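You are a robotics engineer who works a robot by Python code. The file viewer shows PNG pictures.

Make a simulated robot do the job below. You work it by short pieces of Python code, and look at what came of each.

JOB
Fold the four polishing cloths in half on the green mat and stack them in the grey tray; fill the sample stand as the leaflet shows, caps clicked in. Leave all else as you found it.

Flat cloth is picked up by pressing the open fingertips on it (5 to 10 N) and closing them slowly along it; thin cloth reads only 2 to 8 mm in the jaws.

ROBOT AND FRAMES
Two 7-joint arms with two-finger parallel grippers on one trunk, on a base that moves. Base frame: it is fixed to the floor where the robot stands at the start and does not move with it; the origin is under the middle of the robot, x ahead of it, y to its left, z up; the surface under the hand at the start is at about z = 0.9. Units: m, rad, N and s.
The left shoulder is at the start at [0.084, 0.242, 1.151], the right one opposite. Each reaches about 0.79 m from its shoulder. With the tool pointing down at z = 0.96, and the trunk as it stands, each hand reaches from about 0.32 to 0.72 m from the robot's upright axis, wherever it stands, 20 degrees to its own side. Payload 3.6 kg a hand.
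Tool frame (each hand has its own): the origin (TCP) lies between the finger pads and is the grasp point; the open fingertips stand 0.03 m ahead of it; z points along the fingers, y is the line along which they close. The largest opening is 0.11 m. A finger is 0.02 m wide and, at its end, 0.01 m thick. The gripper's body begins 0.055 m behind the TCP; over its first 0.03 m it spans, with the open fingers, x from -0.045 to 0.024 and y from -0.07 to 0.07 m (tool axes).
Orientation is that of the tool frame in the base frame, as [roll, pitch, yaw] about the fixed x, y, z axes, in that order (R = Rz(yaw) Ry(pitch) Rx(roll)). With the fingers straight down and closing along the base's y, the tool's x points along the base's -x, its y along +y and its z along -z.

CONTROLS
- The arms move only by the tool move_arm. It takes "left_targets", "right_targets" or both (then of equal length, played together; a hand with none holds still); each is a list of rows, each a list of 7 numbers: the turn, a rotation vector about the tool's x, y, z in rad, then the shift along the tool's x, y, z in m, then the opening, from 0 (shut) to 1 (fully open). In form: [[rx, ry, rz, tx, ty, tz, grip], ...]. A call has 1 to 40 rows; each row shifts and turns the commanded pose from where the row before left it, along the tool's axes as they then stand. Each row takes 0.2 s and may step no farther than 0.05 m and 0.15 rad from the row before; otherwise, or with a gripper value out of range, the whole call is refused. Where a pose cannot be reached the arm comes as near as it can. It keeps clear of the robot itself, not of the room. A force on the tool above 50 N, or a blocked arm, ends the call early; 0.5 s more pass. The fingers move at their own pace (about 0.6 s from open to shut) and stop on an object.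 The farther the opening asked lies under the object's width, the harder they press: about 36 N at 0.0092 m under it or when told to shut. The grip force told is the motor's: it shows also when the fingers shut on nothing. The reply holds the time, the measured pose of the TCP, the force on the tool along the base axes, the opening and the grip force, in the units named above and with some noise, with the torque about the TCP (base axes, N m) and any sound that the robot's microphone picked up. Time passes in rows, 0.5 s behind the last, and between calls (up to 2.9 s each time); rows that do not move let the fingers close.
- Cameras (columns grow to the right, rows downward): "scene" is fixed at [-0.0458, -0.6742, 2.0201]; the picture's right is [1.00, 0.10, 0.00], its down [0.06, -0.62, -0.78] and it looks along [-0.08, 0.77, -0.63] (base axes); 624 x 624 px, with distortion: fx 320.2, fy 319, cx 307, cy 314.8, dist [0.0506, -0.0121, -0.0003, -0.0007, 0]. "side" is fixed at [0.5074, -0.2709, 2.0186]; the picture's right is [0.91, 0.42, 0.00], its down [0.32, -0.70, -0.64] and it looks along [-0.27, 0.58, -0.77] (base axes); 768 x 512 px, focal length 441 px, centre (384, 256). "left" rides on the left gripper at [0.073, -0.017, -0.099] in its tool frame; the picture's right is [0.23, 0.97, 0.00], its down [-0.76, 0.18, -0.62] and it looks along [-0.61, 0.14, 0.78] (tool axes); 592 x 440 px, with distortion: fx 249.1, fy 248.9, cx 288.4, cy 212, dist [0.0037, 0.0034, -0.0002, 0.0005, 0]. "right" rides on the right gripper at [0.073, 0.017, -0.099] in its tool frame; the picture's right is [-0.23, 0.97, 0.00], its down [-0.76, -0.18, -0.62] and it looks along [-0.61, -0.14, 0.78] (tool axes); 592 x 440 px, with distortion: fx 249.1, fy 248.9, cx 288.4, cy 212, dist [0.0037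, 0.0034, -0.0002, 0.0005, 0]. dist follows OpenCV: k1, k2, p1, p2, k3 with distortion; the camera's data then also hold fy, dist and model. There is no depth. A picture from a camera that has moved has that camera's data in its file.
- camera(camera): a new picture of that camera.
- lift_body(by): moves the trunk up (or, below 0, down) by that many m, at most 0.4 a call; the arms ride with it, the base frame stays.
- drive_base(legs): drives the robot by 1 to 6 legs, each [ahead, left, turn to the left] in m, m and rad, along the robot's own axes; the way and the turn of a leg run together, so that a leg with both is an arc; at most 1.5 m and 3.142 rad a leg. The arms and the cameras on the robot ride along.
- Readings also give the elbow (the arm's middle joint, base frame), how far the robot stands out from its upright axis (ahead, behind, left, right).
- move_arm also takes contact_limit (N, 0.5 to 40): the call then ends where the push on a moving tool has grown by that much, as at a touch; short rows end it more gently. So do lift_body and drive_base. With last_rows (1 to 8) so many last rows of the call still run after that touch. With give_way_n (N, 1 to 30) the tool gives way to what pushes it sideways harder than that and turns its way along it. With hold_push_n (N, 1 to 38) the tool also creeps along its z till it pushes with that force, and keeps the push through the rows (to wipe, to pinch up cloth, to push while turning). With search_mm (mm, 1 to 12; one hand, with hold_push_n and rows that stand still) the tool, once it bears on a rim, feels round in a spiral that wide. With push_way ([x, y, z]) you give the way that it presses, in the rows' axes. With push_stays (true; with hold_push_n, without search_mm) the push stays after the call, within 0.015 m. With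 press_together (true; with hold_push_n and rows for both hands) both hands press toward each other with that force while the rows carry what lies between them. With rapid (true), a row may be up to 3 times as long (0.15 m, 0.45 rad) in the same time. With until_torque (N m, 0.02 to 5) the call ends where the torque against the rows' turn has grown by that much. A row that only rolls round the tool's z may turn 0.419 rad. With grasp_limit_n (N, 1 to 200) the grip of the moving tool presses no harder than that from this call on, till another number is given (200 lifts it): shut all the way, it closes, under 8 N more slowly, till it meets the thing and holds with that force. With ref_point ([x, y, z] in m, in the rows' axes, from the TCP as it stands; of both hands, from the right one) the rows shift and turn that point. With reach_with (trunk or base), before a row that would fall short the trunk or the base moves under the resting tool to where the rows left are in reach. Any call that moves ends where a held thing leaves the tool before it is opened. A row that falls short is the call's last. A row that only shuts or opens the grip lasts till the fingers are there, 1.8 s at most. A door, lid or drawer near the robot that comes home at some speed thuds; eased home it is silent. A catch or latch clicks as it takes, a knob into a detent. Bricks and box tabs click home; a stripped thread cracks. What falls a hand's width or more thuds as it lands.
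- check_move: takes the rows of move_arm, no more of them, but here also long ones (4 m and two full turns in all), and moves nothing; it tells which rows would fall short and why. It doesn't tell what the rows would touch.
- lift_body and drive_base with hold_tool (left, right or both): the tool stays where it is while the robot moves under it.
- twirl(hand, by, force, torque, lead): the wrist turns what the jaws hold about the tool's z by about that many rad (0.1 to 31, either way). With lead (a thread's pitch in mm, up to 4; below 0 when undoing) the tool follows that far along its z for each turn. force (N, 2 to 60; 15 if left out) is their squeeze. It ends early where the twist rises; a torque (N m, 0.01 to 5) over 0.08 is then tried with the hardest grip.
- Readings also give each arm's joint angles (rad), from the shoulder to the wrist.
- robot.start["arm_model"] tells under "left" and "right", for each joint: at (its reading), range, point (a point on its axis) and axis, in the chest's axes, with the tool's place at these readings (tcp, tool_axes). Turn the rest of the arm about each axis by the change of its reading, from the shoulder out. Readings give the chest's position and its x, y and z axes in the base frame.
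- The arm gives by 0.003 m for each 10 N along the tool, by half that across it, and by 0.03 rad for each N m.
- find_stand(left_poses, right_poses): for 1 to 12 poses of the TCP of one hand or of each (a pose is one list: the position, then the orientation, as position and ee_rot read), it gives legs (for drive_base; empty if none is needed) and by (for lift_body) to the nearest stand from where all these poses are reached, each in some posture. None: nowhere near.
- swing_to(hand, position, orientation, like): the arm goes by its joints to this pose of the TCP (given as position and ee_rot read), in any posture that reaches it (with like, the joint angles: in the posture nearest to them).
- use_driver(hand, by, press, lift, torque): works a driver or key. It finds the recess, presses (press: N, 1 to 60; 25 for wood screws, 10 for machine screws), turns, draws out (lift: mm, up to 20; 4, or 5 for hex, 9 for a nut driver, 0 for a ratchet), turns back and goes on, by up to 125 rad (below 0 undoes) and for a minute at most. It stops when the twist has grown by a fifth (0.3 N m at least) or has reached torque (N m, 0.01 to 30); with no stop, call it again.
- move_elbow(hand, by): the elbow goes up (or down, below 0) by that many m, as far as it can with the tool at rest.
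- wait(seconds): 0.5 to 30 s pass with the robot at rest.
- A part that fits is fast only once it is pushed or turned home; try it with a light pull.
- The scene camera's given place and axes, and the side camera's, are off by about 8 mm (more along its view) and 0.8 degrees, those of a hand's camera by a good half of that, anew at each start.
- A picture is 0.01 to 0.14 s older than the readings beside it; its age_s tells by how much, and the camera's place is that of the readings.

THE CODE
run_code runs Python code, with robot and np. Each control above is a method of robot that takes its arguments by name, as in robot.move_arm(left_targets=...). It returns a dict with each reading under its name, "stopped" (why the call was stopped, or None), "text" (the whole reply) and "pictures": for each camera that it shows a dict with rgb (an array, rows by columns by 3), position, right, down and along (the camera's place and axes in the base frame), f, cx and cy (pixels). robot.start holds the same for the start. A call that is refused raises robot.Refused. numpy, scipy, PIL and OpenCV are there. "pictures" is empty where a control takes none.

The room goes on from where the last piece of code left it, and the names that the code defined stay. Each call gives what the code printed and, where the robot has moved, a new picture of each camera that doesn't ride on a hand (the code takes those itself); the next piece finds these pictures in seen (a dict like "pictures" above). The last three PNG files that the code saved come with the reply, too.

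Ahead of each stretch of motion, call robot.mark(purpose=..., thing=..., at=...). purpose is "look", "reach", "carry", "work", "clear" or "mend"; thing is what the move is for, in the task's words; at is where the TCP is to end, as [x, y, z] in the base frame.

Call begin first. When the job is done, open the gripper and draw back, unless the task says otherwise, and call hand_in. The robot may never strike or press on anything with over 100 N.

Request:
begin()

```text
The code runs in /workdir/runs/start0.
t: 0.0
left_position: [0.0879, 0.5985, 1.0781]
left_ee_rot: [3.136, -0.005, -3.136]
left_wrist_force: [0.0, 0.0, 0.0]
left_torque: [0.0, 0.0, 0.0]
left_opening: 0.1099
left_grip_force: 0.0
left_joint angles: [1.932, 0.592, 1.183, 1.998, 0.545, 2.189, -0.265]
left_elbow: [0.3222, 0.4381, 1.2061]
right_position: [0.2827, 0.0134, 1.1726]
right_ee_rot: [-3.138, 0.003, -3.134]
right_wrist_force: [0.0, 0.0, 0.0]
right_torque: [0.0, 0.0, 0.0]
right_opening: 0.1099
right_grip_force: 0.1
right_joint angles: [2.339, 0.175, -1.353, 1.946, -1.576, 1.995, -1.951]
right_elbow: [0.34, -0.2679, 1.3299]
trunk travel left (down, up): [-0.268, 0.495]
robot x, y, heading: [0.0001, 0.0006, 0.002]
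stands out: [0.42, 0.27, 0.67, 0.33]
chest position: [0.0646, 0.0002, 1.1543]
chest axes: [[0.984, 0.0, -0.1784], [0.0, 1.0, -0.0002], [0.1784, 0.0002, 0.984]]
at 0 s; pictures: scene, side
```

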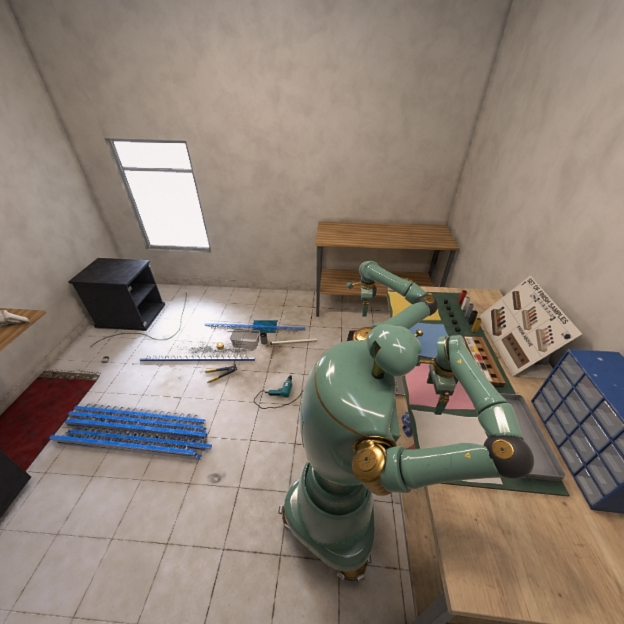

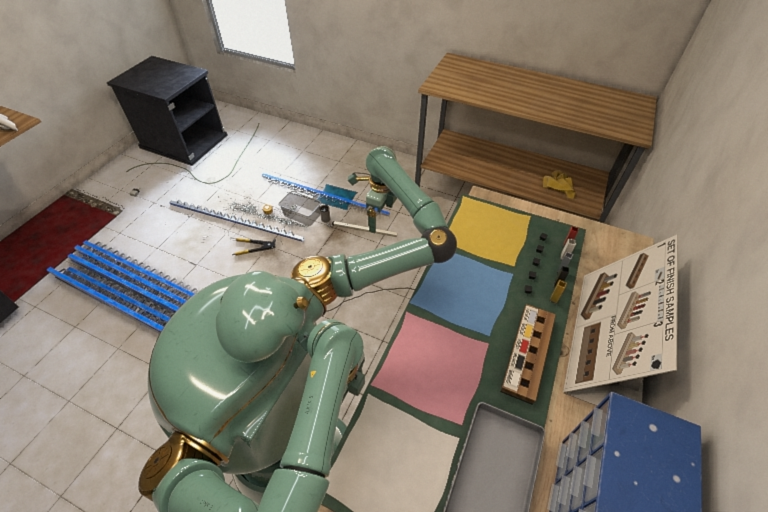

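```python
from PIL import Image
import cv2, json
print(robot.start.keys())
P={}
for c in ['scene','side','left','right']:
    r=robot.camera(camera=c)
    p=r['pictures'][c]; P[c]=p
    print(c,{k:v for k,v in p.items() if k!='rgb'})
def crop(p,x0,y0,x1,y1,s,name):
    im=Image.fromarray(p['rgb'] if isinstance(p,dict) else p).crop((x0,y0,x1,y1)).resize((int((x1-x0)*s),int((y1-y0)*s)),Image.LANCZOS); im.save(name)
crop(P['side'],480,180,720,440,4,'a.png')
crop(P['scene'],380,260,624,520,4,'b.png')
Image.fromarray(np.hstack([P['left']['rgb'],P['right']['rgb']])).save('c.png')
print(robot.start['arm_model'])
```

```text
dict_keys(['stopped', 'text', 't', 'left_position', 'left_ee_rot', 'left_wrist_force', 'left_torque', 'left_opening', 'left_grip_force', 'left_joint angles', 'left_elbow', 'right_position', 'right_ee_rot', 'right_wrist_force', 'right_torque', 'right_opening', 'right_grip_force', 'right_joint angles', 'right_elbow', 'trunk travel left (down, up)', 'robot x, y, heading', 'stands out', 'chest position', 'chest axes', 'pictures', 'arm_model'])
scene {'position': array([-0.0458, -0.6742,  2.0201]), 'right': array([0.9953, 0.0969, 0.    ]), 'down': array([ 0.0608, -0.6245, -0.7786]), 'along': array([-0.0755,  0.7749, -0.6275]), 'f': 320.2, 'cx': 307.0, 'cy': 314.8, 'fy': 319.0, 'dist': array([ 0.0506, -0.0121, -0.0003, -0.0007,  0.    ]), 'model': 'radial', 'age_s': 0.023}
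side {'position': array([ 0.5074, -0.2709,  2.0186]), 'right': array([0.9092, 0.4163, 0.    ]), 'down': array([ 0.3202, -0.6993, -0.6392]), 'along': array([-0.2661,  0.5811, -0.7691]), 'f': 440.7, 'cx': 384.0, 'cy': 256.0, 'age_s': 0.024}
left {'position': array([0.0147, 0.581 , 1.1774]), 'right': array([-0.2344,  0.9721,  0.0074]), 'down': array([0.7633, 0.1793, 0.6206]), 'along': array([ 0.602 ,  0.1511, -0.7841]), 'f': 249.1, 'cx': 288.4, 'cy': 212.0, 'fy': 248.9, 'dist': array([ 0.0037,  0.0034, -0.0002,  0.0005,  0.    ]), 'model': 'radial', 'age_s': 0.018}
right {'position': array([0.2095, 0.0302, 1.2711]), 'right': array([ 0.219 ,  0.9758, -0.0023]), 'down': array([ 0.7608, -0.1692,  0.6266]), 'along': array([ 0.611 , -0.139 , -0.7793]), 'f': 249.1, 'cx': 288.4, 'cy': 212.0, 'fy': 248.9, 'dist': array([ 0.0037,  0.0034, -0.0002,  0.0005,  0.    ]), 'model': 'radial', 'age_s': 0.045}
{'left': {'at': [1.93173, 0.59097, 1.18298, 1.9984, 0.54402, 2.18882, -0.26581], 'range': [[-1.15192, 2.96706], [-0.40143, 2.56563], [-2.56563, 2.56563], [0.03491, 2.51327], [-2.86234, 2.86234], [-2.86234, 2.86234], [-3.00197, 3.00197]], 'point': [[0.0194, 0.1734, 0.0002], [0.0194, 0.2415, 0.0002], [0.0921, 0.2936, 0.0277], [0.2438, 0.4377, 0.0969], [0.1756, 0.5049, 0.1099], [0.0028, 0.5967, 0.1166], [0.0123, 0.597, 0.0625]], 'axis': [[0.0, -1.0, -0.0002], [-0.3535, -0.0002, 0.9354], [-0.7768, -0.5571, -0.2937], [-0.1302, -0.3142, 0.9404], [0.8828, -0.4685, -0.0343], [0.1428, -0.8372, 0.5279], [-0.1737, -0.006, 0.9848]], 'slides': [False, False, False, False, False, False, False], 'tcp': [0.0358, 0.5978, -0.0705], 'tool_axes': [[-0.9848, -0.0058, -0.1737], [-0.0067, 1.0, 0.0049], [0.1737, 0.006, -0.9848]]}, 'right': {'at': [2.33839, 0.17436, -1.35315, 1.94674, -1.57673, 1.99509, -1.95145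], 'range': [[-1.15192, 2.96706], [-0.40143, 2.56563], [-2.56563, 2.56563], [0.03491, 2.51327], [-2.86234, 2.86234], [-2.86234, 2.86234], [-3.00197, 3.00197]], 'point': [[0.0195, -0.1739, 0.0002], [0.0195, -0.242, 0.0001], [0.0858, -0.2582, 0.0642], [0.2397, -0.2681, 0.2215], [0.2322, -0.1742, 0.2433], [0.1761, 0.0134, 0.2439], [0.1861, 0.0132, 0.1898]], 'axis': [[0.0, -1.0, -0.0002], [0.6947, 0.0002, -0.7193], [0.7084, -0.1736, 0.6841], [-0.7052, -0.2128, 0.6763], [-0.2863, 0.9581, 0.0029], [-0.7012, 0.3144, -0.6399], [0.1824, -0.0036, -0.9832]], 'slides': [False, False, False, False, False, False, False], 'tcp': [0.2108, 0.0128, 0.057], 'tool_axes': [[-0.9832, -0.0068, -0.1823], [-0.006, 1.0, -0.0048], [0.1824, -0.0036, -0.9832]]}}
at 0 s; pictures: a.png, b.png, c.png
```

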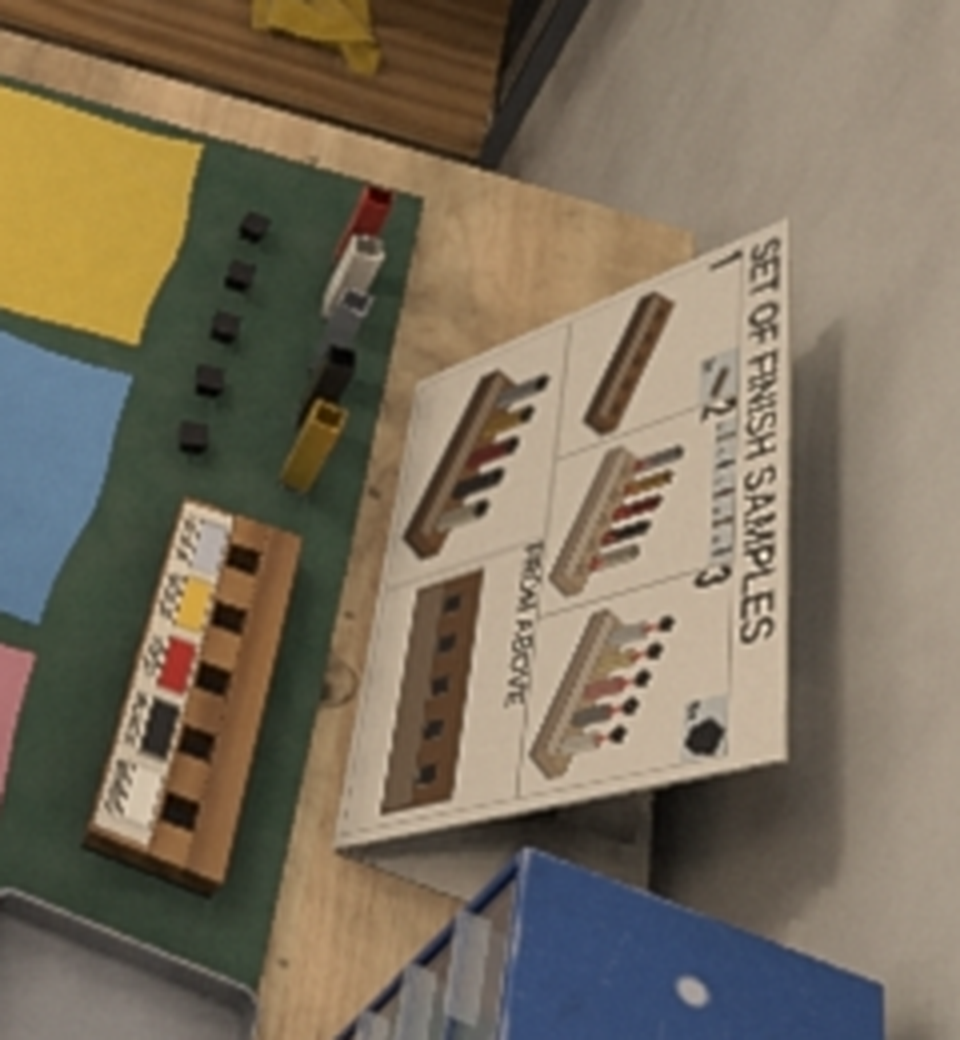

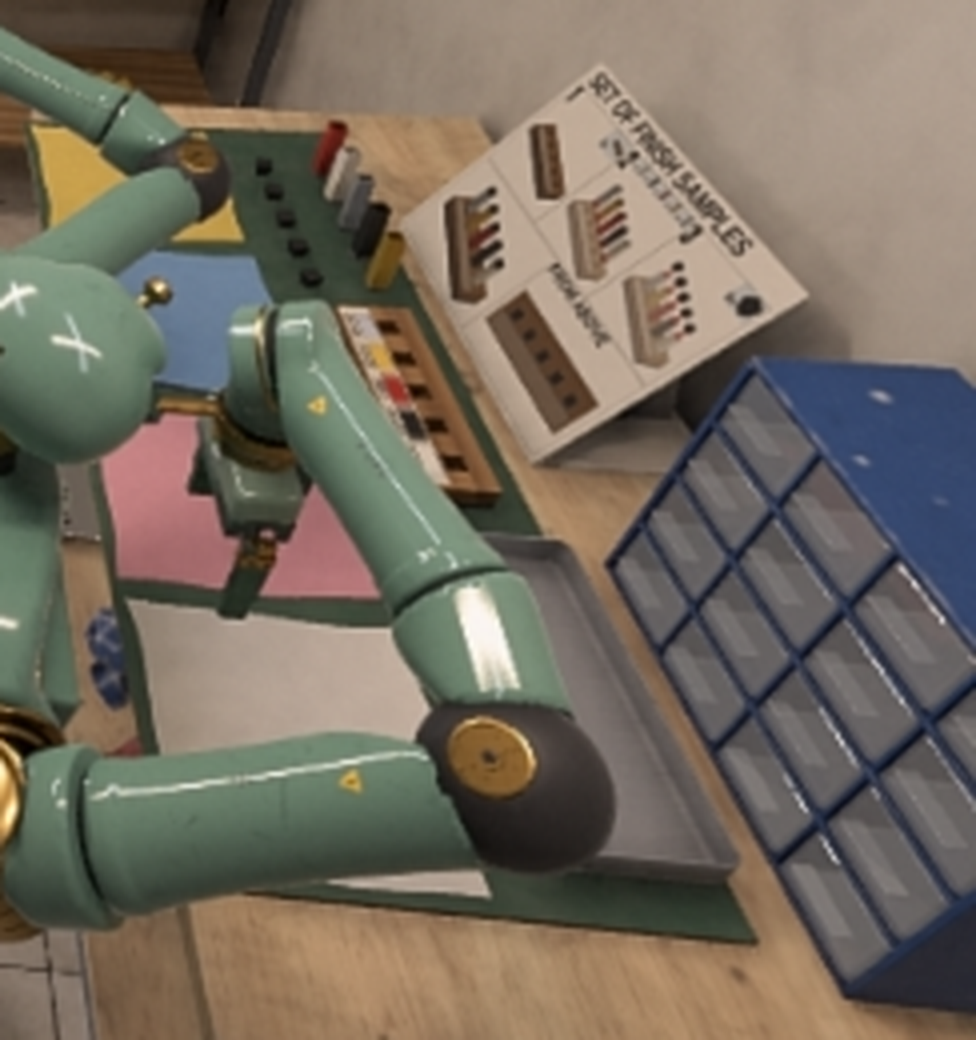

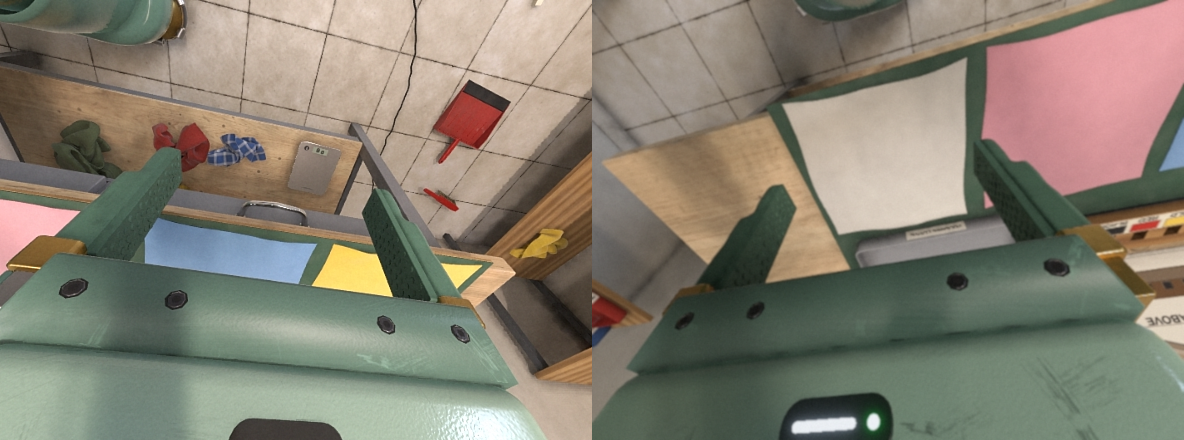

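```python
from scipy.spatial.transform import Rotation as Rot
from PIL import ImageDraw
def K(p):
    return np.array([[p['f'],0,p['cx']],[0,p.get('fy',p['f']),p['cy']],[0,0,1.]]), np.array(p.get('dist',np.zeros(5)),float)
def Rc(p): return np.array([p['right'],p['down'],p['along']],float)
def proj(p,X):
    X=np.atleast_2d(np.array(X,float)); c=(X-p['position'])@Rc(p).T
    k,d=K(p); x=c[:,0]/c[:,2]; y=c[:,1]/c[:,2]; r2=x*x+y*y
    f=1+d[0]*r2+d[1]*r2**2+d[4]*r2**3
    xd=x*f+2*d[2]*x*y+d[3]*(r2+2*x*x); yd=y*f+d[2]*(r2+2*y*y)+2*d[3]*x*y
    uv=np.stack([k[0,0]*xd+k[0,2],k[1,1]*yd+k[1,2]],1); uv[c[:,2]<=0]=-1e4
    return uv
def ray(p,u,v):
    k,d=K(p); n=cv2.undistortPoints(np.array([[[u,v]]],float),k,d)[0,0]
    r=Rc(p).T@np.array([n[0],n[1],1]); return r/np.linalg.norm(r)
def onz(p,u,v,z):
    r=ray(p,u,v); return p['position']+r*(z-p['position'][2])/r[2]
def tri(obs):
    A=np.zeros((3,3));b=np.zeros(3)
    for p,u,v in obs:
        r=ray(p,u,v);M=np.eye(3)-np.outer(r,r);A+=M;b+=M@p['position']
    X=np.linalg.solve(A,b)
    return X,[np.round(proj(p,X)[0]-[u,v],1) for p,u,v in obs]
def ortho(p,x0,x1,y0,y1,z,res=0.001,name=None,grid=0.05):
    # picture: up = +x, left = +y
    xs=np.arange(x1,x0,-res); ys=np.arange(y1,y0,-res)
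    Xg,Yg=np.meshgrid(xs,ys,indexing='ij')
    uv=proj(p,np.stack([Xg.ravel(),Yg.ravel(),np.full(Xg.size,z)],1)).reshape(len(xs),len(ys),2).astype(np.float32)
    im=cv2.remap(p['rgb'],uv[...,0],uv[...,1],cv2.INTER_CUBIC)
    if name:
        I=Image.fromarray(im); D=ImageDraw.Draw(I,'RGBA')
        if grid:
            for x in np.arange(np.ceil(x0/grid)*grid,x1,grid):
                r=(x1-x)/res; D.line([(0,r),(I.width,r)],fill=(0,255,255,70)); D.text((2,r),f'{x:.2f}',fill=(255,255,255))
            for y in np.arange(np.ceil(y0/grid)*grid,y1,grid):
                c=(y1-y)/res; D.line([(c,0),(c,I.height)],fill=(0,255,255,70)); D.text((c+2,2),f'{y:.2f}',fill=(255,255,255))
        I.save(name)
    return im
ortho(P['side'],0.2,1.0,-0.45,1.05,0.9,0.001,'a.png')
ortho(P['scene'],0.2,1.0,-0.45,1.05,0.9,0.001,'b.png')
ortho(P['right'],0.2,1.0,-0.45,1.05,0.9,0.001,'c.png');
```

```text
at 0 s; pictures: a.png, b.png, c.png
```

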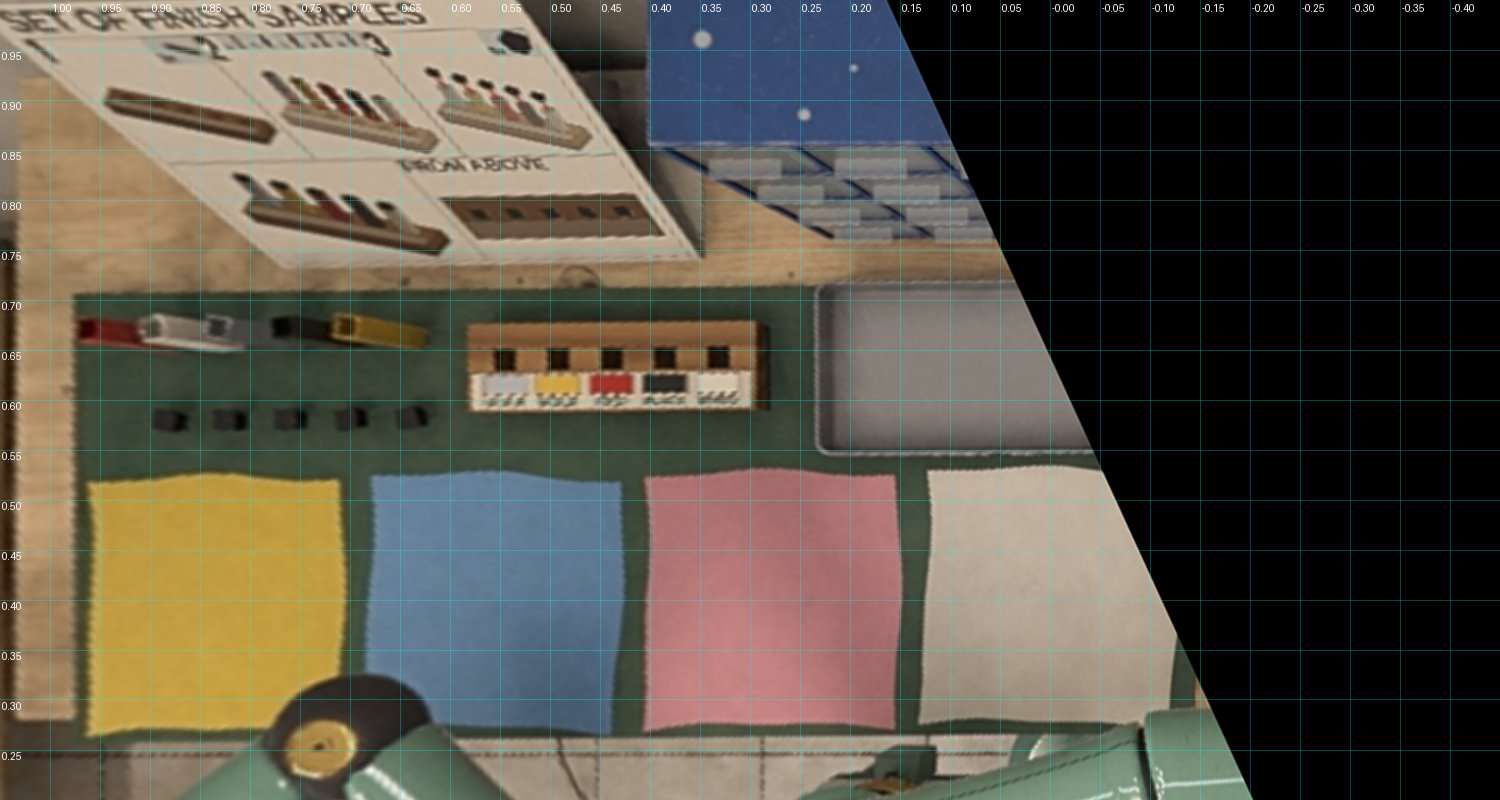

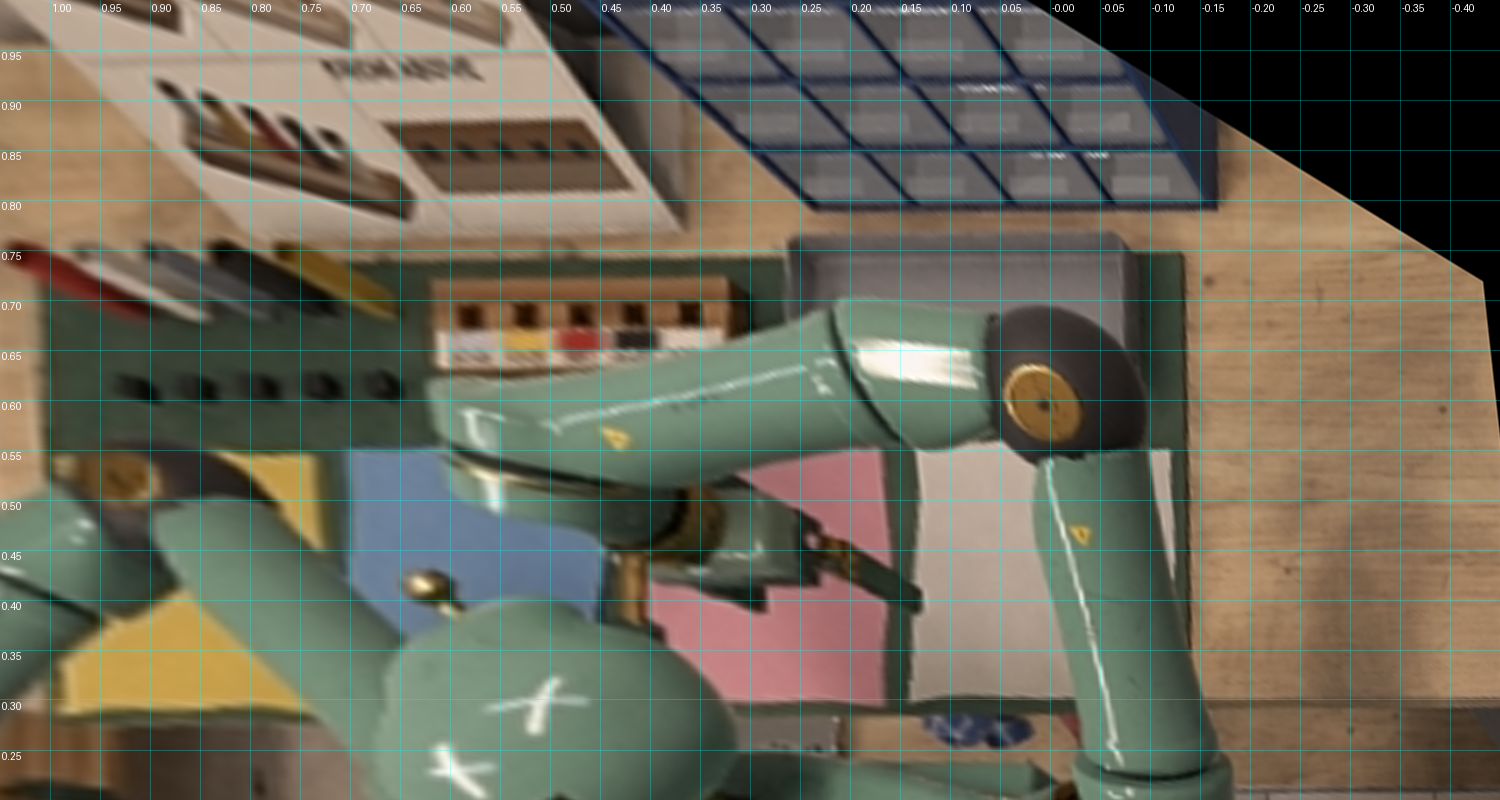

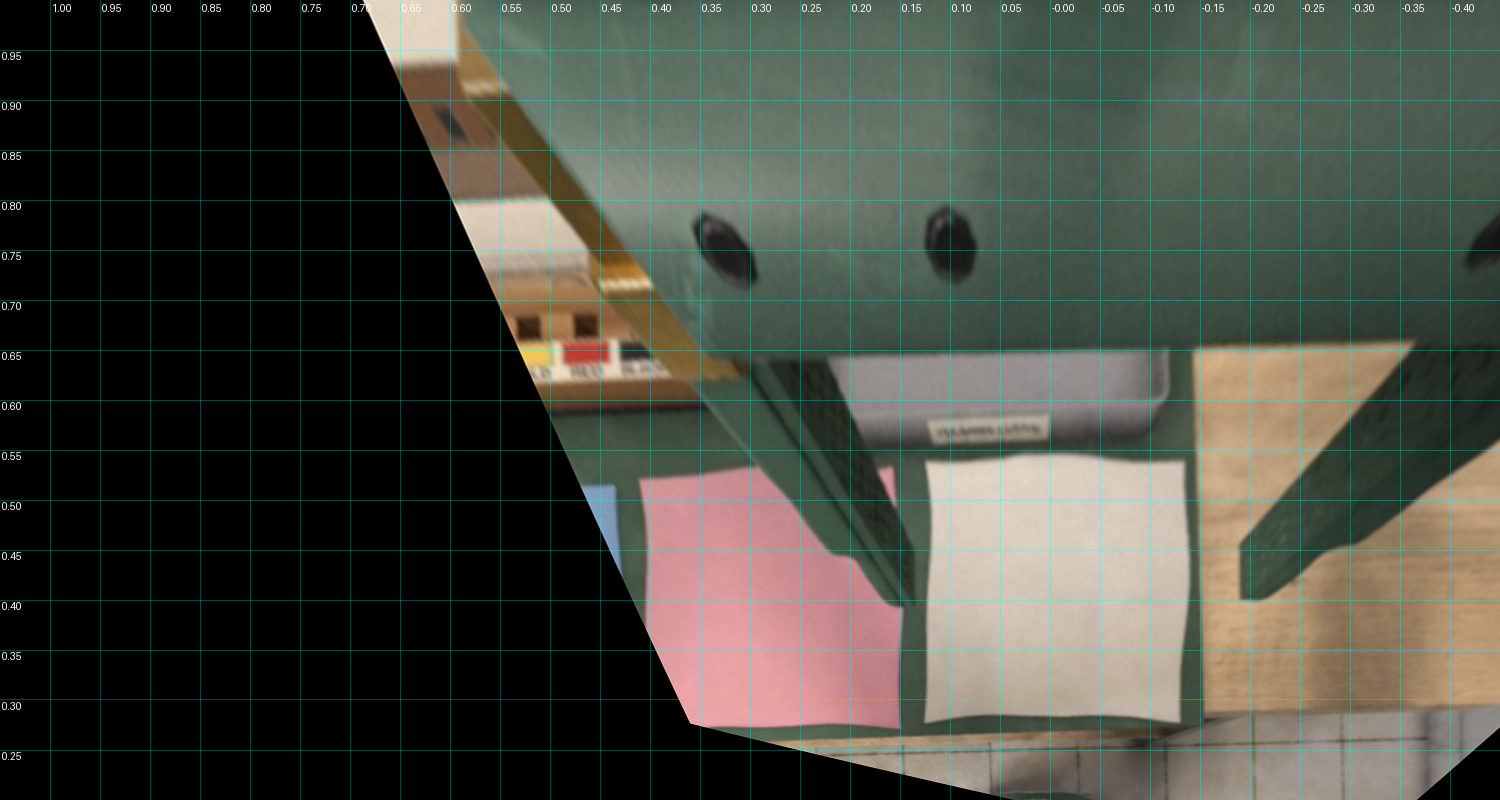

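```python
from scipy.spatial.transform import Slerp
R0=np.diag([-1.,1,-1])
def Rt(yaw=0,tilt=0,roll=0):
    # degrees. tilt>0: fingers point away from robot (+x); roll>0: fingers point to +y ; yaw about base z applied last
    return Rot.from_euler('z',yaw,degrees=True).as_matrix()@Rot.from_euler('x',roll,degrees=True).as_matrix()@Rot.from_euler('y',-tilt,degrees=True).as_matrix()@R0
def eul(R): return Rot.from_matrix(R).as_euler('xyz')
def pose7(p,R): return [float(v) for v in list(p)+list(eul(R))]
S=dict(robot.start)
def cur(h,r=None):
    r=r or S
    return np.array(r[h+'_position'],float),Rot.from_euler('xyz',r[h+'_ee_rot']).as_matrix()
def torows(p0,Ra,poses):
    rows=[];p=np.array(p0);R=Ra
    for q,Q,g in poses:
        rows.append([float(v) for v in list(Rot.from_matrix(R.T@Q).as_rotvec())+list(R.T@(np.array(q)-p))+[g]]);p=np.array(q);R=Q
    return rows
print(Rt(0,30)[:,2])
for nm,L,Rr in [
 ('near',[pose7([0.29,0.10,0.93],Rt())],[pose7([0.29,-0.09,0.93],Rt())]),
 ('near t15',[pose7([0.28,0.10,0.93],Rt(0,15))],[pose7([0.28,-0.09,0.93],Rt(0,15))]),
 ('near t30',[pose7([0.275,0.10,0.93],Rt(0,30))],[pose7([0.275,-0.09,0.93],Rt(0,30))]),
 ('far -30',[pose7([0.54,0.10,0.94],Rt(0,-30))],[pose7([0.54,-0.09,0.94],Rt(0,-30))]),
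 ('far -45',[pose7([0.55,0.10,0.94],Rt(0,-45))],[pose7([0.55,-0.09,0.94],Rt(0,-45))]),
 ('tray',[pose7([0.70,0.16,1.05],Rt(0,0))],[pose7([0.70,-0.03,1.05],Rt(0,0))]),
 ('tray',[pose7([0.65,0.16,0.94],Rt(0,0))],[pose7([0.65,-0.03,0.94],Rt(0,0))]),
 ]:
    r=robot.find_stand(left_poses=L,right_poses=Rr); print(nm,r['text'] if r else r)
```

```text
[ 0.5        0.        -0.8660254]
near legs: []
by: 0.1
near t15 legs: []
by: 0.1
near t30 legs: []
by: 0.2
far -30 legs: [[0.075, -0.075, 0.0]]
by: 0.0
far -45 legs: None
by: None
tray legs: None
by: None
tray legs: [[0.075, -0.075, 0.0]]
by: 0.0
at 0 s; pictures: scene, side
```

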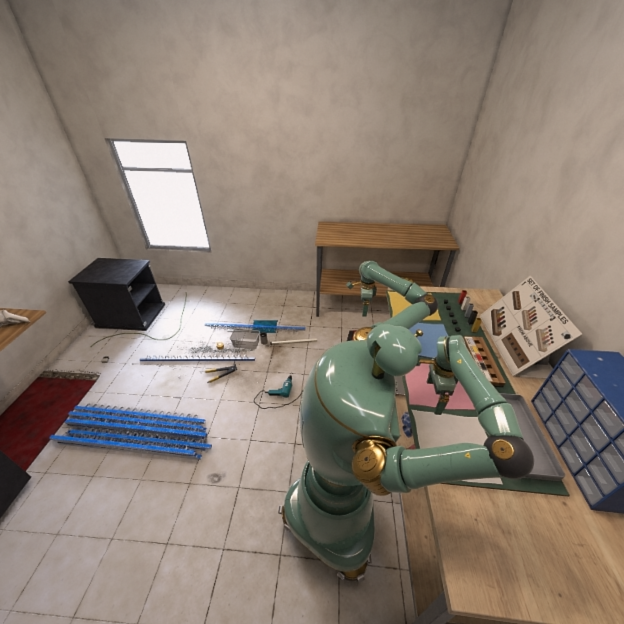

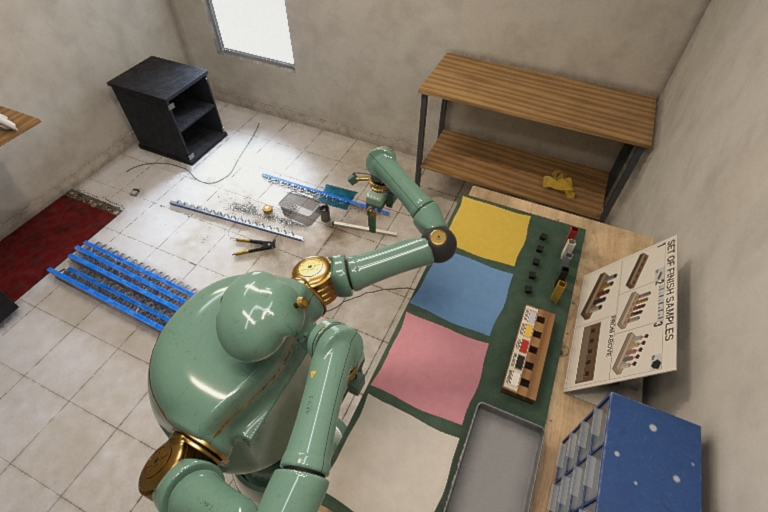

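```python
def chk(L=None,Rr=None,r=None,pr=True):
    kw={}
    if L: kw['left_targets']=torows(*cur('left',r),L)
    if Rr: kw['right_targets']=torows(*cur('right',r),Rr)
    o=robot.check_move(**kw)
    if pr: print(o['text'])
    return o
for t in [0,15,30]:
    x=0.29-0.03*np.sin(np.radians(t))
    print('--- tilt',t)
    o=chk([([0.25,0.4,1.08],Rt(0,t),.4),([x,0.11,1.03],Rt(0,t),.4),([x,0.10,0.93],Rt(0,t),.4),([0.4,0.10,1.04],Rt(0,0),.4),([0.53,0.10,0.94],Rt(0,-20),.4)],
      [([0.29,-0.09,1.08],Rt(0,t),.4),([x,-0.09,1.03],Rt(0,t),.4),([x,-0.09,0.93],Rt(0,t),.4),([0.4,-0.09,1.04],Rt(0,0),.4),([0.53,-0.09,0.94],Rt(0,-20),.4)])
print(o.keys())
```

```text
--- tilt 0
left hand would fall short: row 2, 3, 4, 5 (row 2: joint 2, 4 at its end (1 is at the shoulder); short by 0.267 m and 0.0 rad; another posture of the arm reaches the last pose; with reach_with the robot looks for a place from which the rows are in reach)
right hand would fall short: row 3 (row 3: the arm would meet the robot's body; short by 0.053 m and 0.0 rad; another posture of the arm reaches the last pose; with reach_with the robot looks for a place from which the rows are in reach)
--- tilt 15
left hand would fall short: row 1, 2, 3, 4, 5 (row 1: joint 4 at its end (1 is at the shoulder); short by 0.039 m and 0.035 rad; another posture of the arm reaches the last pose; with reach_with the robot looks for a place from which the rows are in reach)
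right hand would fall short: row 2, 3, 4 (row 2: joint 4 at its end (1 is at the shoulder); short by 0.043 m and 0.0 rad; another posture of the arm reaches the last pose; with reach_with the robot looks for a place from which the rows are in reach)
--- tilt 30
left hand would fall short: row 1, 2, 3, 4, 5 (row 1: joint 4 at its end (1 is at the shoulder); short by 0.07 m and 0.14 rad; another posture of the arm reaches the last pose; with reach_with the robot looks for a place from which the rows are in reach)
right hand would fall short: row 1, 2, 3, 4 (row 1: the arm would meet the robot's body; short by 0.046 m and 0.175 rad; another posture of the arm reaches the last pose; with reach_with the robot looks for a place from which the rows are in reach)
dict_keys(['stopped', 'text', 'left hand would fall short', 'right hand would fall short', 'pictures'])
at 0 s; pictures: scene, side
```

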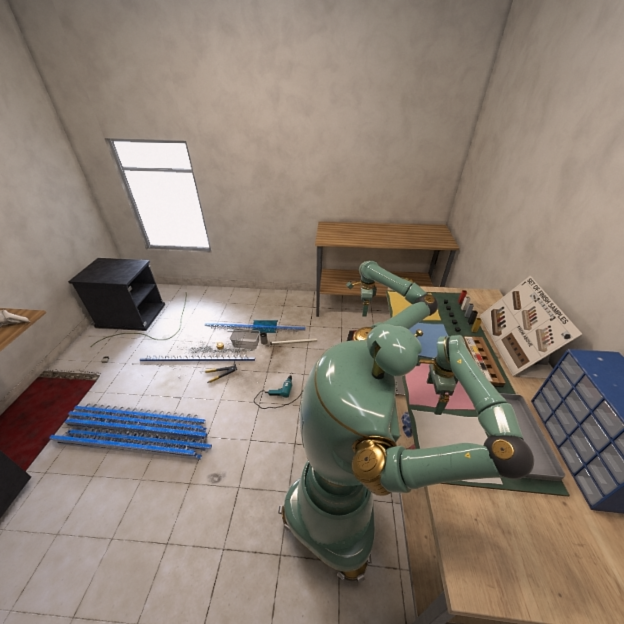

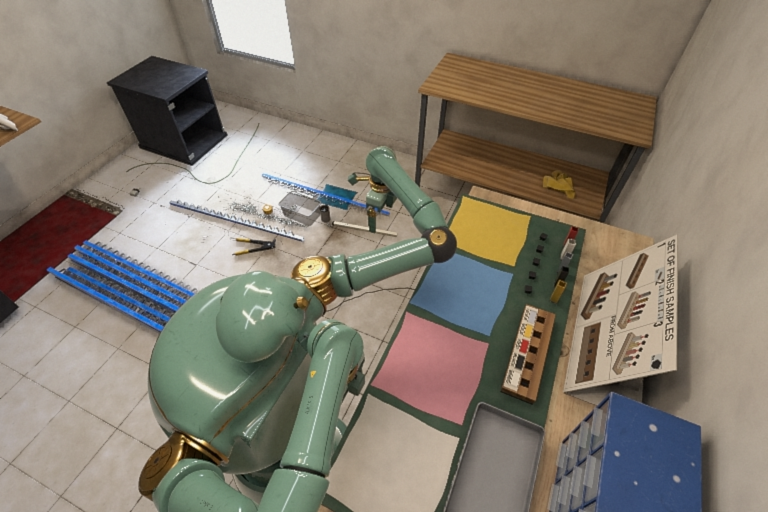

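```python
from scipy.optimize import least_squares
AM=robot.start['arm_model']
def chest(r=None):
    r=r or S
    return np.array(r['chest position'],float),np.array(r['chest axes'],float).T
def fk(h,q,ch=None,full=False):
    m=AM[h]; cp,cR=ch or chest()
    R=np.eye(3);t=np.zeros(3);pts=[]
    for i in range(7):
        a=np.array(m['axis'][i]);a/=np.linalg.norm(a);pt=np.array(m['point'][i])
        pts.append(cp+cR@(R@pt+t))
        Ri=Rot.from_rotvec(a*(q[i]-m['at'][i])).as_matrix()
        t=t+R@(pt-Ri@pt);R=R@Ri
    p=cp+cR@(R@np.array(m['tcp'])+t); Q=cR@R@np.array(m['tool_axes']).T
    return (p,Q,np.array(pts)) if full else (p,Q)
for h in ['left','right']:
    p,Q,pts=fk(h,S[h+'_joint angles'],full=True); print(p,cur(h)[0]); print(np.round(Q,3)); print(np.round(pts,3)); print(np.linalg.norm(np.diff(pts,axis=0),axis=1))
def ik(h,p,R,q0,ch=None,w=0.01):
    rg=np.array(AM[h]['range'])
    def f(q):
        a,Q=fk(h,q,ch)
        return np.r_[(a-p)*10,Rot.from_matrix(Q.T@R).as_rotvec()*3,w*(q-q0)]
    s=least_squares(f,np.clip(q0,rg[:,0]+.021,rg[:,1]-.021),bounds=(rg[:,0]+.02,rg[:,1]-.02))
    a,Q,pts=fk(h,s.x,ch,True)
    return s.x,np.linalg.norm(a-p),pts
qR=np.array(S['right_joint angles'])
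for x,z,t in [(0.33,.93,0),(0.36,.93,0),(0.4,.93,20),(0.5,1.05,0),(0.6,.94,0),(0.62,.94,-15),(0.64,.94,0),(0.72,.94,15),(0.75,1.05,30)]:
    q,e,pts=ik('right',np.array([x,-0.095,z]),Rt(0,t),np.array([1.5,0.6,-1.0,1.8,-1.0,1.9,-1.9]));print(x,z,t,np.round(q,2),round(e,3),np.round(pts[3],2),np.round(pts[5],2))
```

```text
[0.08707112 0.59823037 1.07837785] [0.0879 0.5985 1.0781]
[[-1.    -0.007 -0.004]
 [-0.007  1.     0.006]
 [ 0.004  0.006 -1.   ]]
[[0.084 0.174 1.151]
 [0.084 0.242 1.151]
 [0.16  0.294 1.165]
 [0.322 0.438 1.206]
 [0.257 0.505 1.231]
 [0.088 0.597 1.268]
 [0.088 0.597 1.213]]
[0.0681     0.09357739 0.22038661 0.09662379 0.19578895 0.05493086]
[0.2823091  0.01298665 1.17315471] [0.2827 0.0134 1.1726]
[[-1.    -0.005  0.004]
 [-0.005  1.    -0.003]
 [-0.004 -0.003 -1.   ]]
[[ 0.084 -0.174  1.151]
 [ 0.084 -0.242  1.151]
 [ 0.16  -0.258  1.202]
 [ 0.34  -0.268  1.33 ]
 [ 0.336 -0.174  1.353]
 [ 0.282  0.013  1.363]
 [ 0.282  0.013  1.308]]
[0.06810008 0.09363524 0.22029614 0.09668872 0.19580818 0.05501909]
0.33 0.93 0 [ 1.75  0.55 -1.69  2.34 -2.21  1.79 -1.91] 0.0 [ 0.36 -0.38  1.15] [ 0.33 -0.1   1.12]
0.36 0.93 0 [ 1.77  0.56 -1.7   2.24 -2.18  1.77 -2.  ] 0.0 [ 0.36 -0.38  1.15] [ 0.36 -0.1   1.12]
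0.4 0.93 20 [ 1.81  0.54 -1.8   2.32 -2.56  1.78 -1.87] 0.0 [ 0.37 -0.38  1.16] [ 0.33 -0.1   1.11]
0.5 1.05 0 [ 2.07  0.45 -1.71  1.65 -1.89  1.88 -2.56] 0.0 [ 0.36 -0.35  1.24] [ 0.5  -0.1   1.24]
0.6 0.94 0 [ 1.85  0.25 -1.83  1.14 -1.89  1.68 -2.79] 0.0 [ 0.39 -0.29  1.17] [ 0.6  -0.1   1.13]
0.62 0.94 -15 [ 1.9   0.12 -2.05  0.89 -1.57  1.76 -2.98] 0.025 [ 0.4  -0.25  1.18] [ 0.63 -0.1   1.12]
0.64 0.94 0 [ 1.9   0.08 -2.07  0.81 -1.6   1.6  -2.98] 0.0 [ 0.4  -0.24  1.18] [ 0.64 -0.1   1.13]
0.72 0.94 15 [ 1.83 -0.03 -2.11  0.53 -1.57  1.34 -2.98] 0.008 [ 0.4  -0.21  1.16] [ 0.66 -0.1   1.12]
0.75 1.05 30 [ 1.93  0.01 -1.82  0.56 -1.93  1.35 -2.94] 0.0 [ 0.39 -0.22  1.2 ] [ 0.65 -0.1   1.21]
at 0 s; pictures: none, as the robot has not moved
```

```python
def avgpic(c,n=8):
    ps=[robot.camera(camera=c)['pictures'][c] for _ in range(n)]
    p=dict(ps[-1]); p['rgb']=np.clip(np.mean([q['rgb'].astype(float) for q in ps],0)+.5,0,255).astype(np.uint8); return p
P0={c:avgpic(c,12) for c in P}
print(robot.camera(camera='side').get('t'))
# leaflet rectified
src=np.float32([[677,235],[676.5,370],[564,392],[584,276]]); dst=np.float32([[20,20],[1220,20],[1220,870],[20,870]])
H=cv2.getPerspectiveTransform(src,dst); Image.fromarray(cv2.warpPerspective(P0['side']['rgb'],H,(1240,890),flags=cv2.INTER_CUBIC)).save('a.png')
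for yaw in [0,180]:
  for xn in [0.31,0.33,0.35]:
    pre=[([0.36,-0.09,1.1],Rt(yaw/2),.4),([0.36,-0.09,1.05],Rt(yaw),.4)]
    for sg in ([1] if yaw==0 else [1,-1]):
        pre=[([0.36,-0.09,1.1],Rt(sg*yaw/2),.4),([0.36,-0.09,1.05],Rt(yaw),.4)]
        print('--- yaw',sg*yaw,xn)
        o=chk(None,pre+[([xn,-0.09,0.93],Rt(yaw),.4),([xn+0.12,-0.09,1.05],Rt(yaw),.4),([xn+0.25,-0.09,0.94],Rt(yaw),.4),([0.64,-0.09,0.94],Rt(yaw),.4)])
print(onz(P0['left'],178,20,0.05),onz(P0['left'],120,44,0.15),onz(P0['right'],260,20,0.15))
for h,sg in [('left',1),('right',-1)]:
  for yaw,j7 in [(0,-1.9),(180,1.2)]:
    q,e,pts=ik(h,np.array([0.36,sg*0.1,1.05]),Rt(yaw),np.array([1.8,0.6,-1.6,2.2,-2.0,1.9,j7]));print(h,yaw,np.round(q,2),e,np.round(pts[3],2))
```

```text
None
--- yaw 0 0.31
every row is in reach
--- yaw 0 0.33
every row is in reach
--- yaw 0 0.35
every row is in reach
--- yaw 180 0.31
right hand would fall short: row 1, 2, 3, 4, 5, 6 (row 1: joint 7 at its end (1 is at the shoulder); short by 0.058 m and 0.628 rad; another posture of the arm reaches the last pose; with reach_with the robot looks for a place from which the rows are in reach)
--- yaw -180 0.31
every row is in reach
--- yaw 180 0.33
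right hand would fall short: row 1, 2, 3, 4, 5, 6 (row 1: joint 7 at its end (1 is at the shoulder); short by 0.058 m and 0.628 rad; another posture of the arm reaches the last pose; with reach_with the robot looks for a place from which the rows are in reach)
--- yaw -180 0.33
every row is in reach
--- yaw 180 0.35
right hand would fall short: row 1, 2, 3, 4, 5, 6 (row 1: joint 7 at its end (1 is at the shoulder); short by 0.058 m and 0.628 rad; another posture of the arm reaches the last pose; with reach_with the robot looks for a place from which the rows are in reach)
--- yaw -180 0.35
every row is in reach
[0.1214316  0.21018321 0.05      ] [0.22565906 0.04995993 0.15      ] [ 0.21075826 -0.07662735  0.15      ]
left 0 [ 2.    0.58 -1.51  2.21 -1.93  1.96 -2.15] 1.4075671712465608e-06 [0.35 0.39 1.22]
left 180 [ 2.    0.58 -1.5   2.21 -1.93  1.97  0.99] 1.2676838833891249e-06 [0.35 0.39 1.22]
right 0 [ 2.    0.58 -1.51  2.21 -1.93  1.96 -2.15] 1.406392704165616e-06 [ 0.35 -0.39  1.22]
right 180 [ 2.    0.58 -1.5   2.21 -1.93  1.97  0.99] 1.2661034280478565e-06 [ 0.35 -0.39  1.22]
at 0 s; pictures: scene, side, a.png
```

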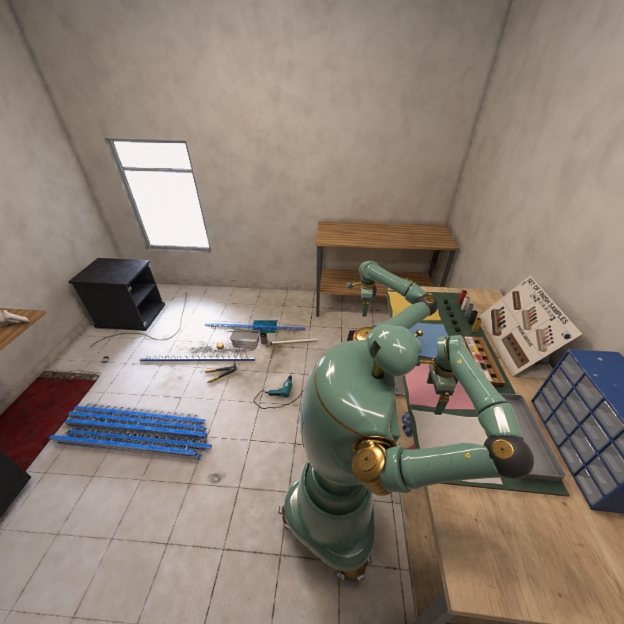

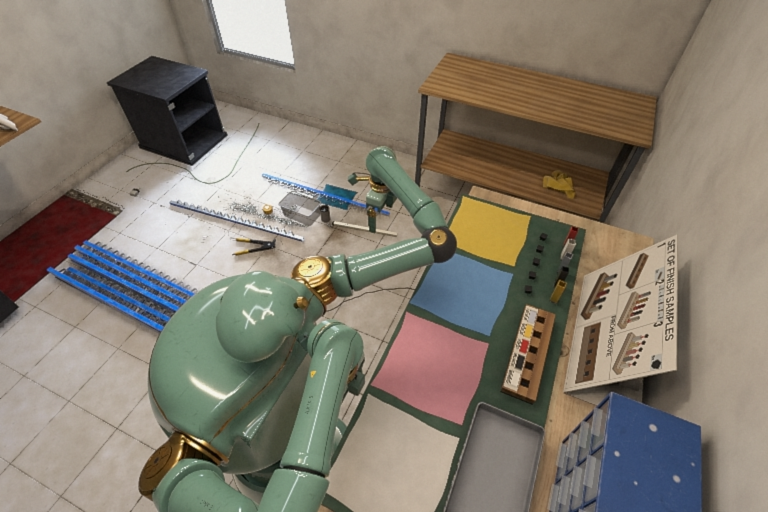

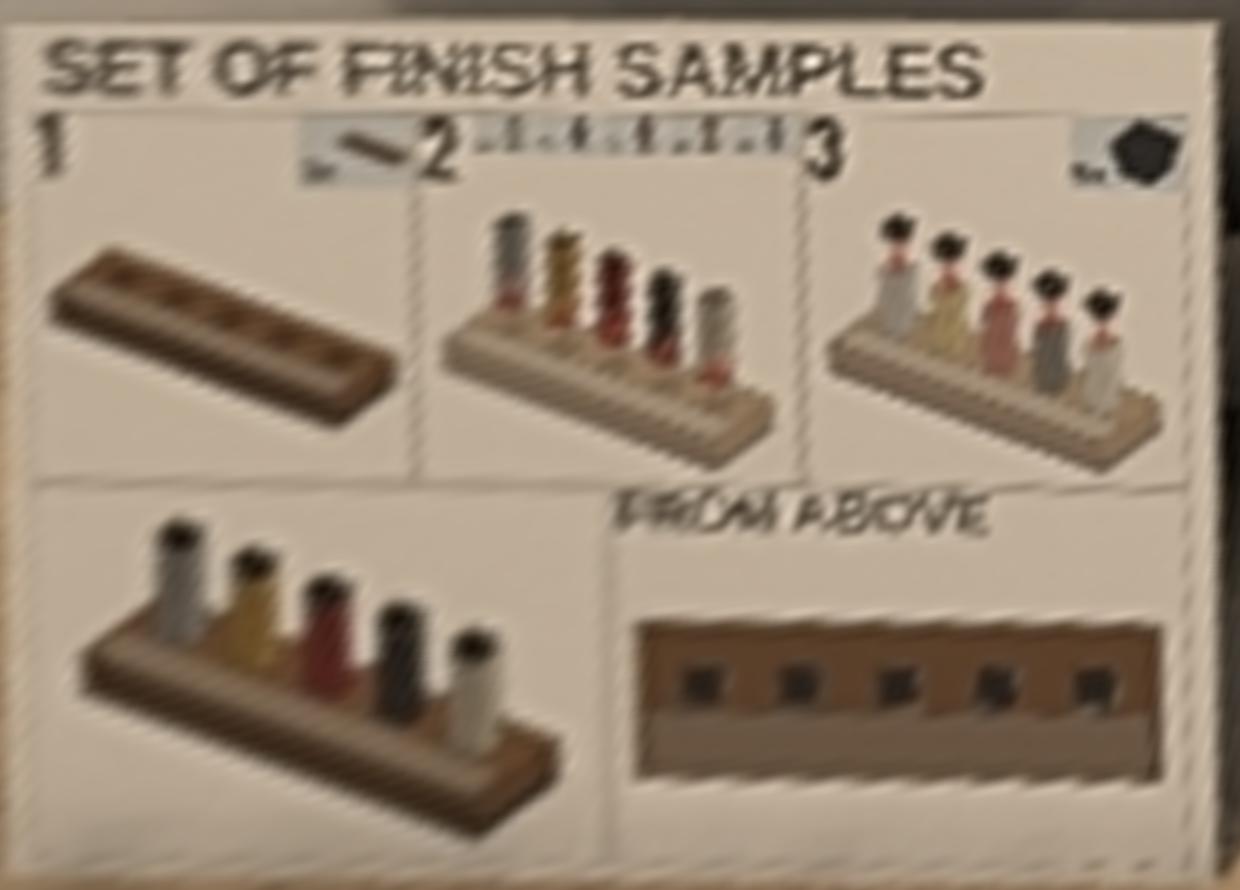

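```python
def upd(r,show=True):
    global S
    S=dict(S); S.update({k:v for k,v in r.items() if k not in('pictures',)})
    if show: brief(r)
    return r
def brief(r):
    s=f"t={r.get('t')} stop={r.get('stopped')} base={r.get('robot x, y, heading')}"
    for h in ['left','right']:
        s+=f"\n {h[0]} p={r[h+'_position']} rot={r[h+'_ee_rot']} F={r[h+'_wrist_force']} op={r[h+'_opening']} gf={r[h+'_grip_force']}"
    ex={k:v for k,v in r.items() if k not in robot.start and k!='pictures'}
    print(s,ex if ex else '')
def interp(p0,Ra,g0,wps,step=0.04,astep=0.12,ease=True):
    # straight pieces through waypoints
    out=[];p=np.array(p0);R=Ra;g=g0
    for q,Q,gg in wps:
        q=np.array(q,float); rv=Rot.from_matrix(R.T@Q).as_rotvec()
        n=max(1,int(np.ceil(max(np.linalg.norm(q-p)/step,np.linalg.norm(rv)/astep))))
        for i in range(1,n+1):
            s=i/n; out.append((p+(q-p)*s,R@Rot.from_rotvec(rv*s).as_matrix(),g+(gg-g)*s))
        p,R,g=q,Q,gg
    return out
G={'left':1.0,'right':1.0}
def mv(L=None,Rr=None,show=True,**kw):
    a={}
    if L and Rr:
        n=max(len(L),len(Rr)); L=L+[L[-1]]*(n-len(L)); Rr=Rr+[Rr[-1]]*(n-len(Rr))
    if L: a['left_targets']=torows(*cur('left'),L); G['left']=L[-1][2]
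    if Rr: a['right_targets']=torows(*cur('right'),Rr); G['right']=Rr[-1][2]
    return upd(robot.move_arm(**a,**kw),show)
qL=np.array(S['left_joint angles']); qT=np.array([1.95,0.6,-1.55,2.25,-2.0,1.9,-2.0])
for s in np.linspace(0,1,9):
    p,Q,pts=fk('left',qL+(qT-qL)*s,full=True); print(np.round(p,2),np.round(Q[:,2],2),np.round(pts[3],2),np.round(pts[5],2))
robot.mark(purpose='reach',thing='white polishing cloth',at=[0.30,-0.09,1.06])
r=upd(robot.drive_base(legs=[[-0.04,0.03,0]]))
r=mv(None,interp(*cur('right'),1.0,[([0.30,-0.09,1.06],Rt(),0.5)]))
print(r['text'])
```

```text
[0.09 0.6  1.08] [-0.    0.01 -1.  ] [0.32 0.44 1.21] [0.09 0.6  1.27]
[0.03 0.54 1.18] [-0.33 -0.03 -0.95] [0.32 0.43 1.22] [0.1  0.55 1.36]
[0.02 0.45 1.27] [-0.54 -0.13 -0.83] [0.33 0.43 1.22] [0.12 0.47 1.42]
[0.04 0.34 1.32] [-0.62 -0.27 -0.74] [0.33 0.42 1.23] [0.16 0.39 1.46]
[0.1  0.23 1.33] [-0.57 -0.39 -0.72] [0.33 0.41 1.23] [0.21 0.3  1.47]
[0.17 0.14 1.29] [-0.45 -0.44 -0.78] [0.34 0.4  1.23] [0.26 0.22 1.44]
[0.25 0.09 1.21] [-0.29 -0.39 -0.88] [0.35 0.4  1.22] [0.3  0.16 1.38]
[0.32 0.08 1.12] [-0.12 -0.23 -0.97] [0.35 0.4  1.21] [0.34 0.12 1.3 ]
[0.36 0.1  1.02] [ 0.03 -0.01 -1.  ] [0.35 0.39 1.21] [0.36 0.1  1.21]
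t=1.4 stop=None base=[-0.0429, 0.0282, -0.0]
 l p=[0.0458, 0.6284, 1.0785] rot=[3.136, -0.005, -3.136] F=[0.1, 0.0, 0.2] op=0.1099 gf=0.0
 r p=[0.241, 0.0438, 1.1726] rot=[-3.136, 0.003, -3.134] F=[-0.6, 0.1, 0.3] op=0.1099 gf=0.1 
t=2.9 stop=None base=[-0.0429, 0.0282, -0.0]
 l p=[0.0463, 0.6284, 1.0784] rot=[3.136, -0.005, -3.136] F=[0.1, -0.1, -0.1] op=0.1099 gf=0.1
 r p=[0.2997, -0.0898, 1.0596] rot=[3.138, -0.002, -3.136] F=[-0.2, 0.0, 0.0] op=0.0549 gf=0.1 {"right joints allow a turn about the tool's z of": [5.585, -0.873]}
t: 2.9
left_position: [0.0463, 0.6284, 1.0784]
left_ee_rot: [3.136, -0.005, -3.136]
left_wrist_force: [0.1, -0.1, -0.1]
left_torque: [0.02, 0.02, 0.0]
left_opening: 0.1099
left_grip_force: 0.1
left_joint angles: [1.932, 0.59, 1.182, 1.998, 0.543, 2.189, -0.265]
left_elbow: [0.28, 0.468, 1.2058]
right_position: [0.2997, -0.0898, 1.0596]
right_ee_rot: [3.138, -0.002, -3.136]
right_wrist_force: [-0.2, 0.0, 0.0]
right_torque: [0.0, -0.03, 0.0]
right_opening: 0.0549
right_grip_force: 0.1
right_joint angles: [2.133, 0.663, -1.588, 2.295, -1.787, 1.855, -2.112]
right_elbow: [0.2879, -0.3811, 1.2498]
right joints allow a turn about the tool's z of: [5.585, -0.873]
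trunk travel left (down, up): [-0.268, 0.495]
robot x, y, heading: [-0.0429, 0.0282, -0.0]
stands out: [0.41, 0.3, 0.67, 0.47]
chest position: [0.0234, 0.0307, 1.1544]
chest axes: [[0.984, 0.0001, -0.1784], [-0.0002, 1.0, -0.0006], [0.1784, 0.0006, 0.984]]
at 3 s; pictures: scene, side
```

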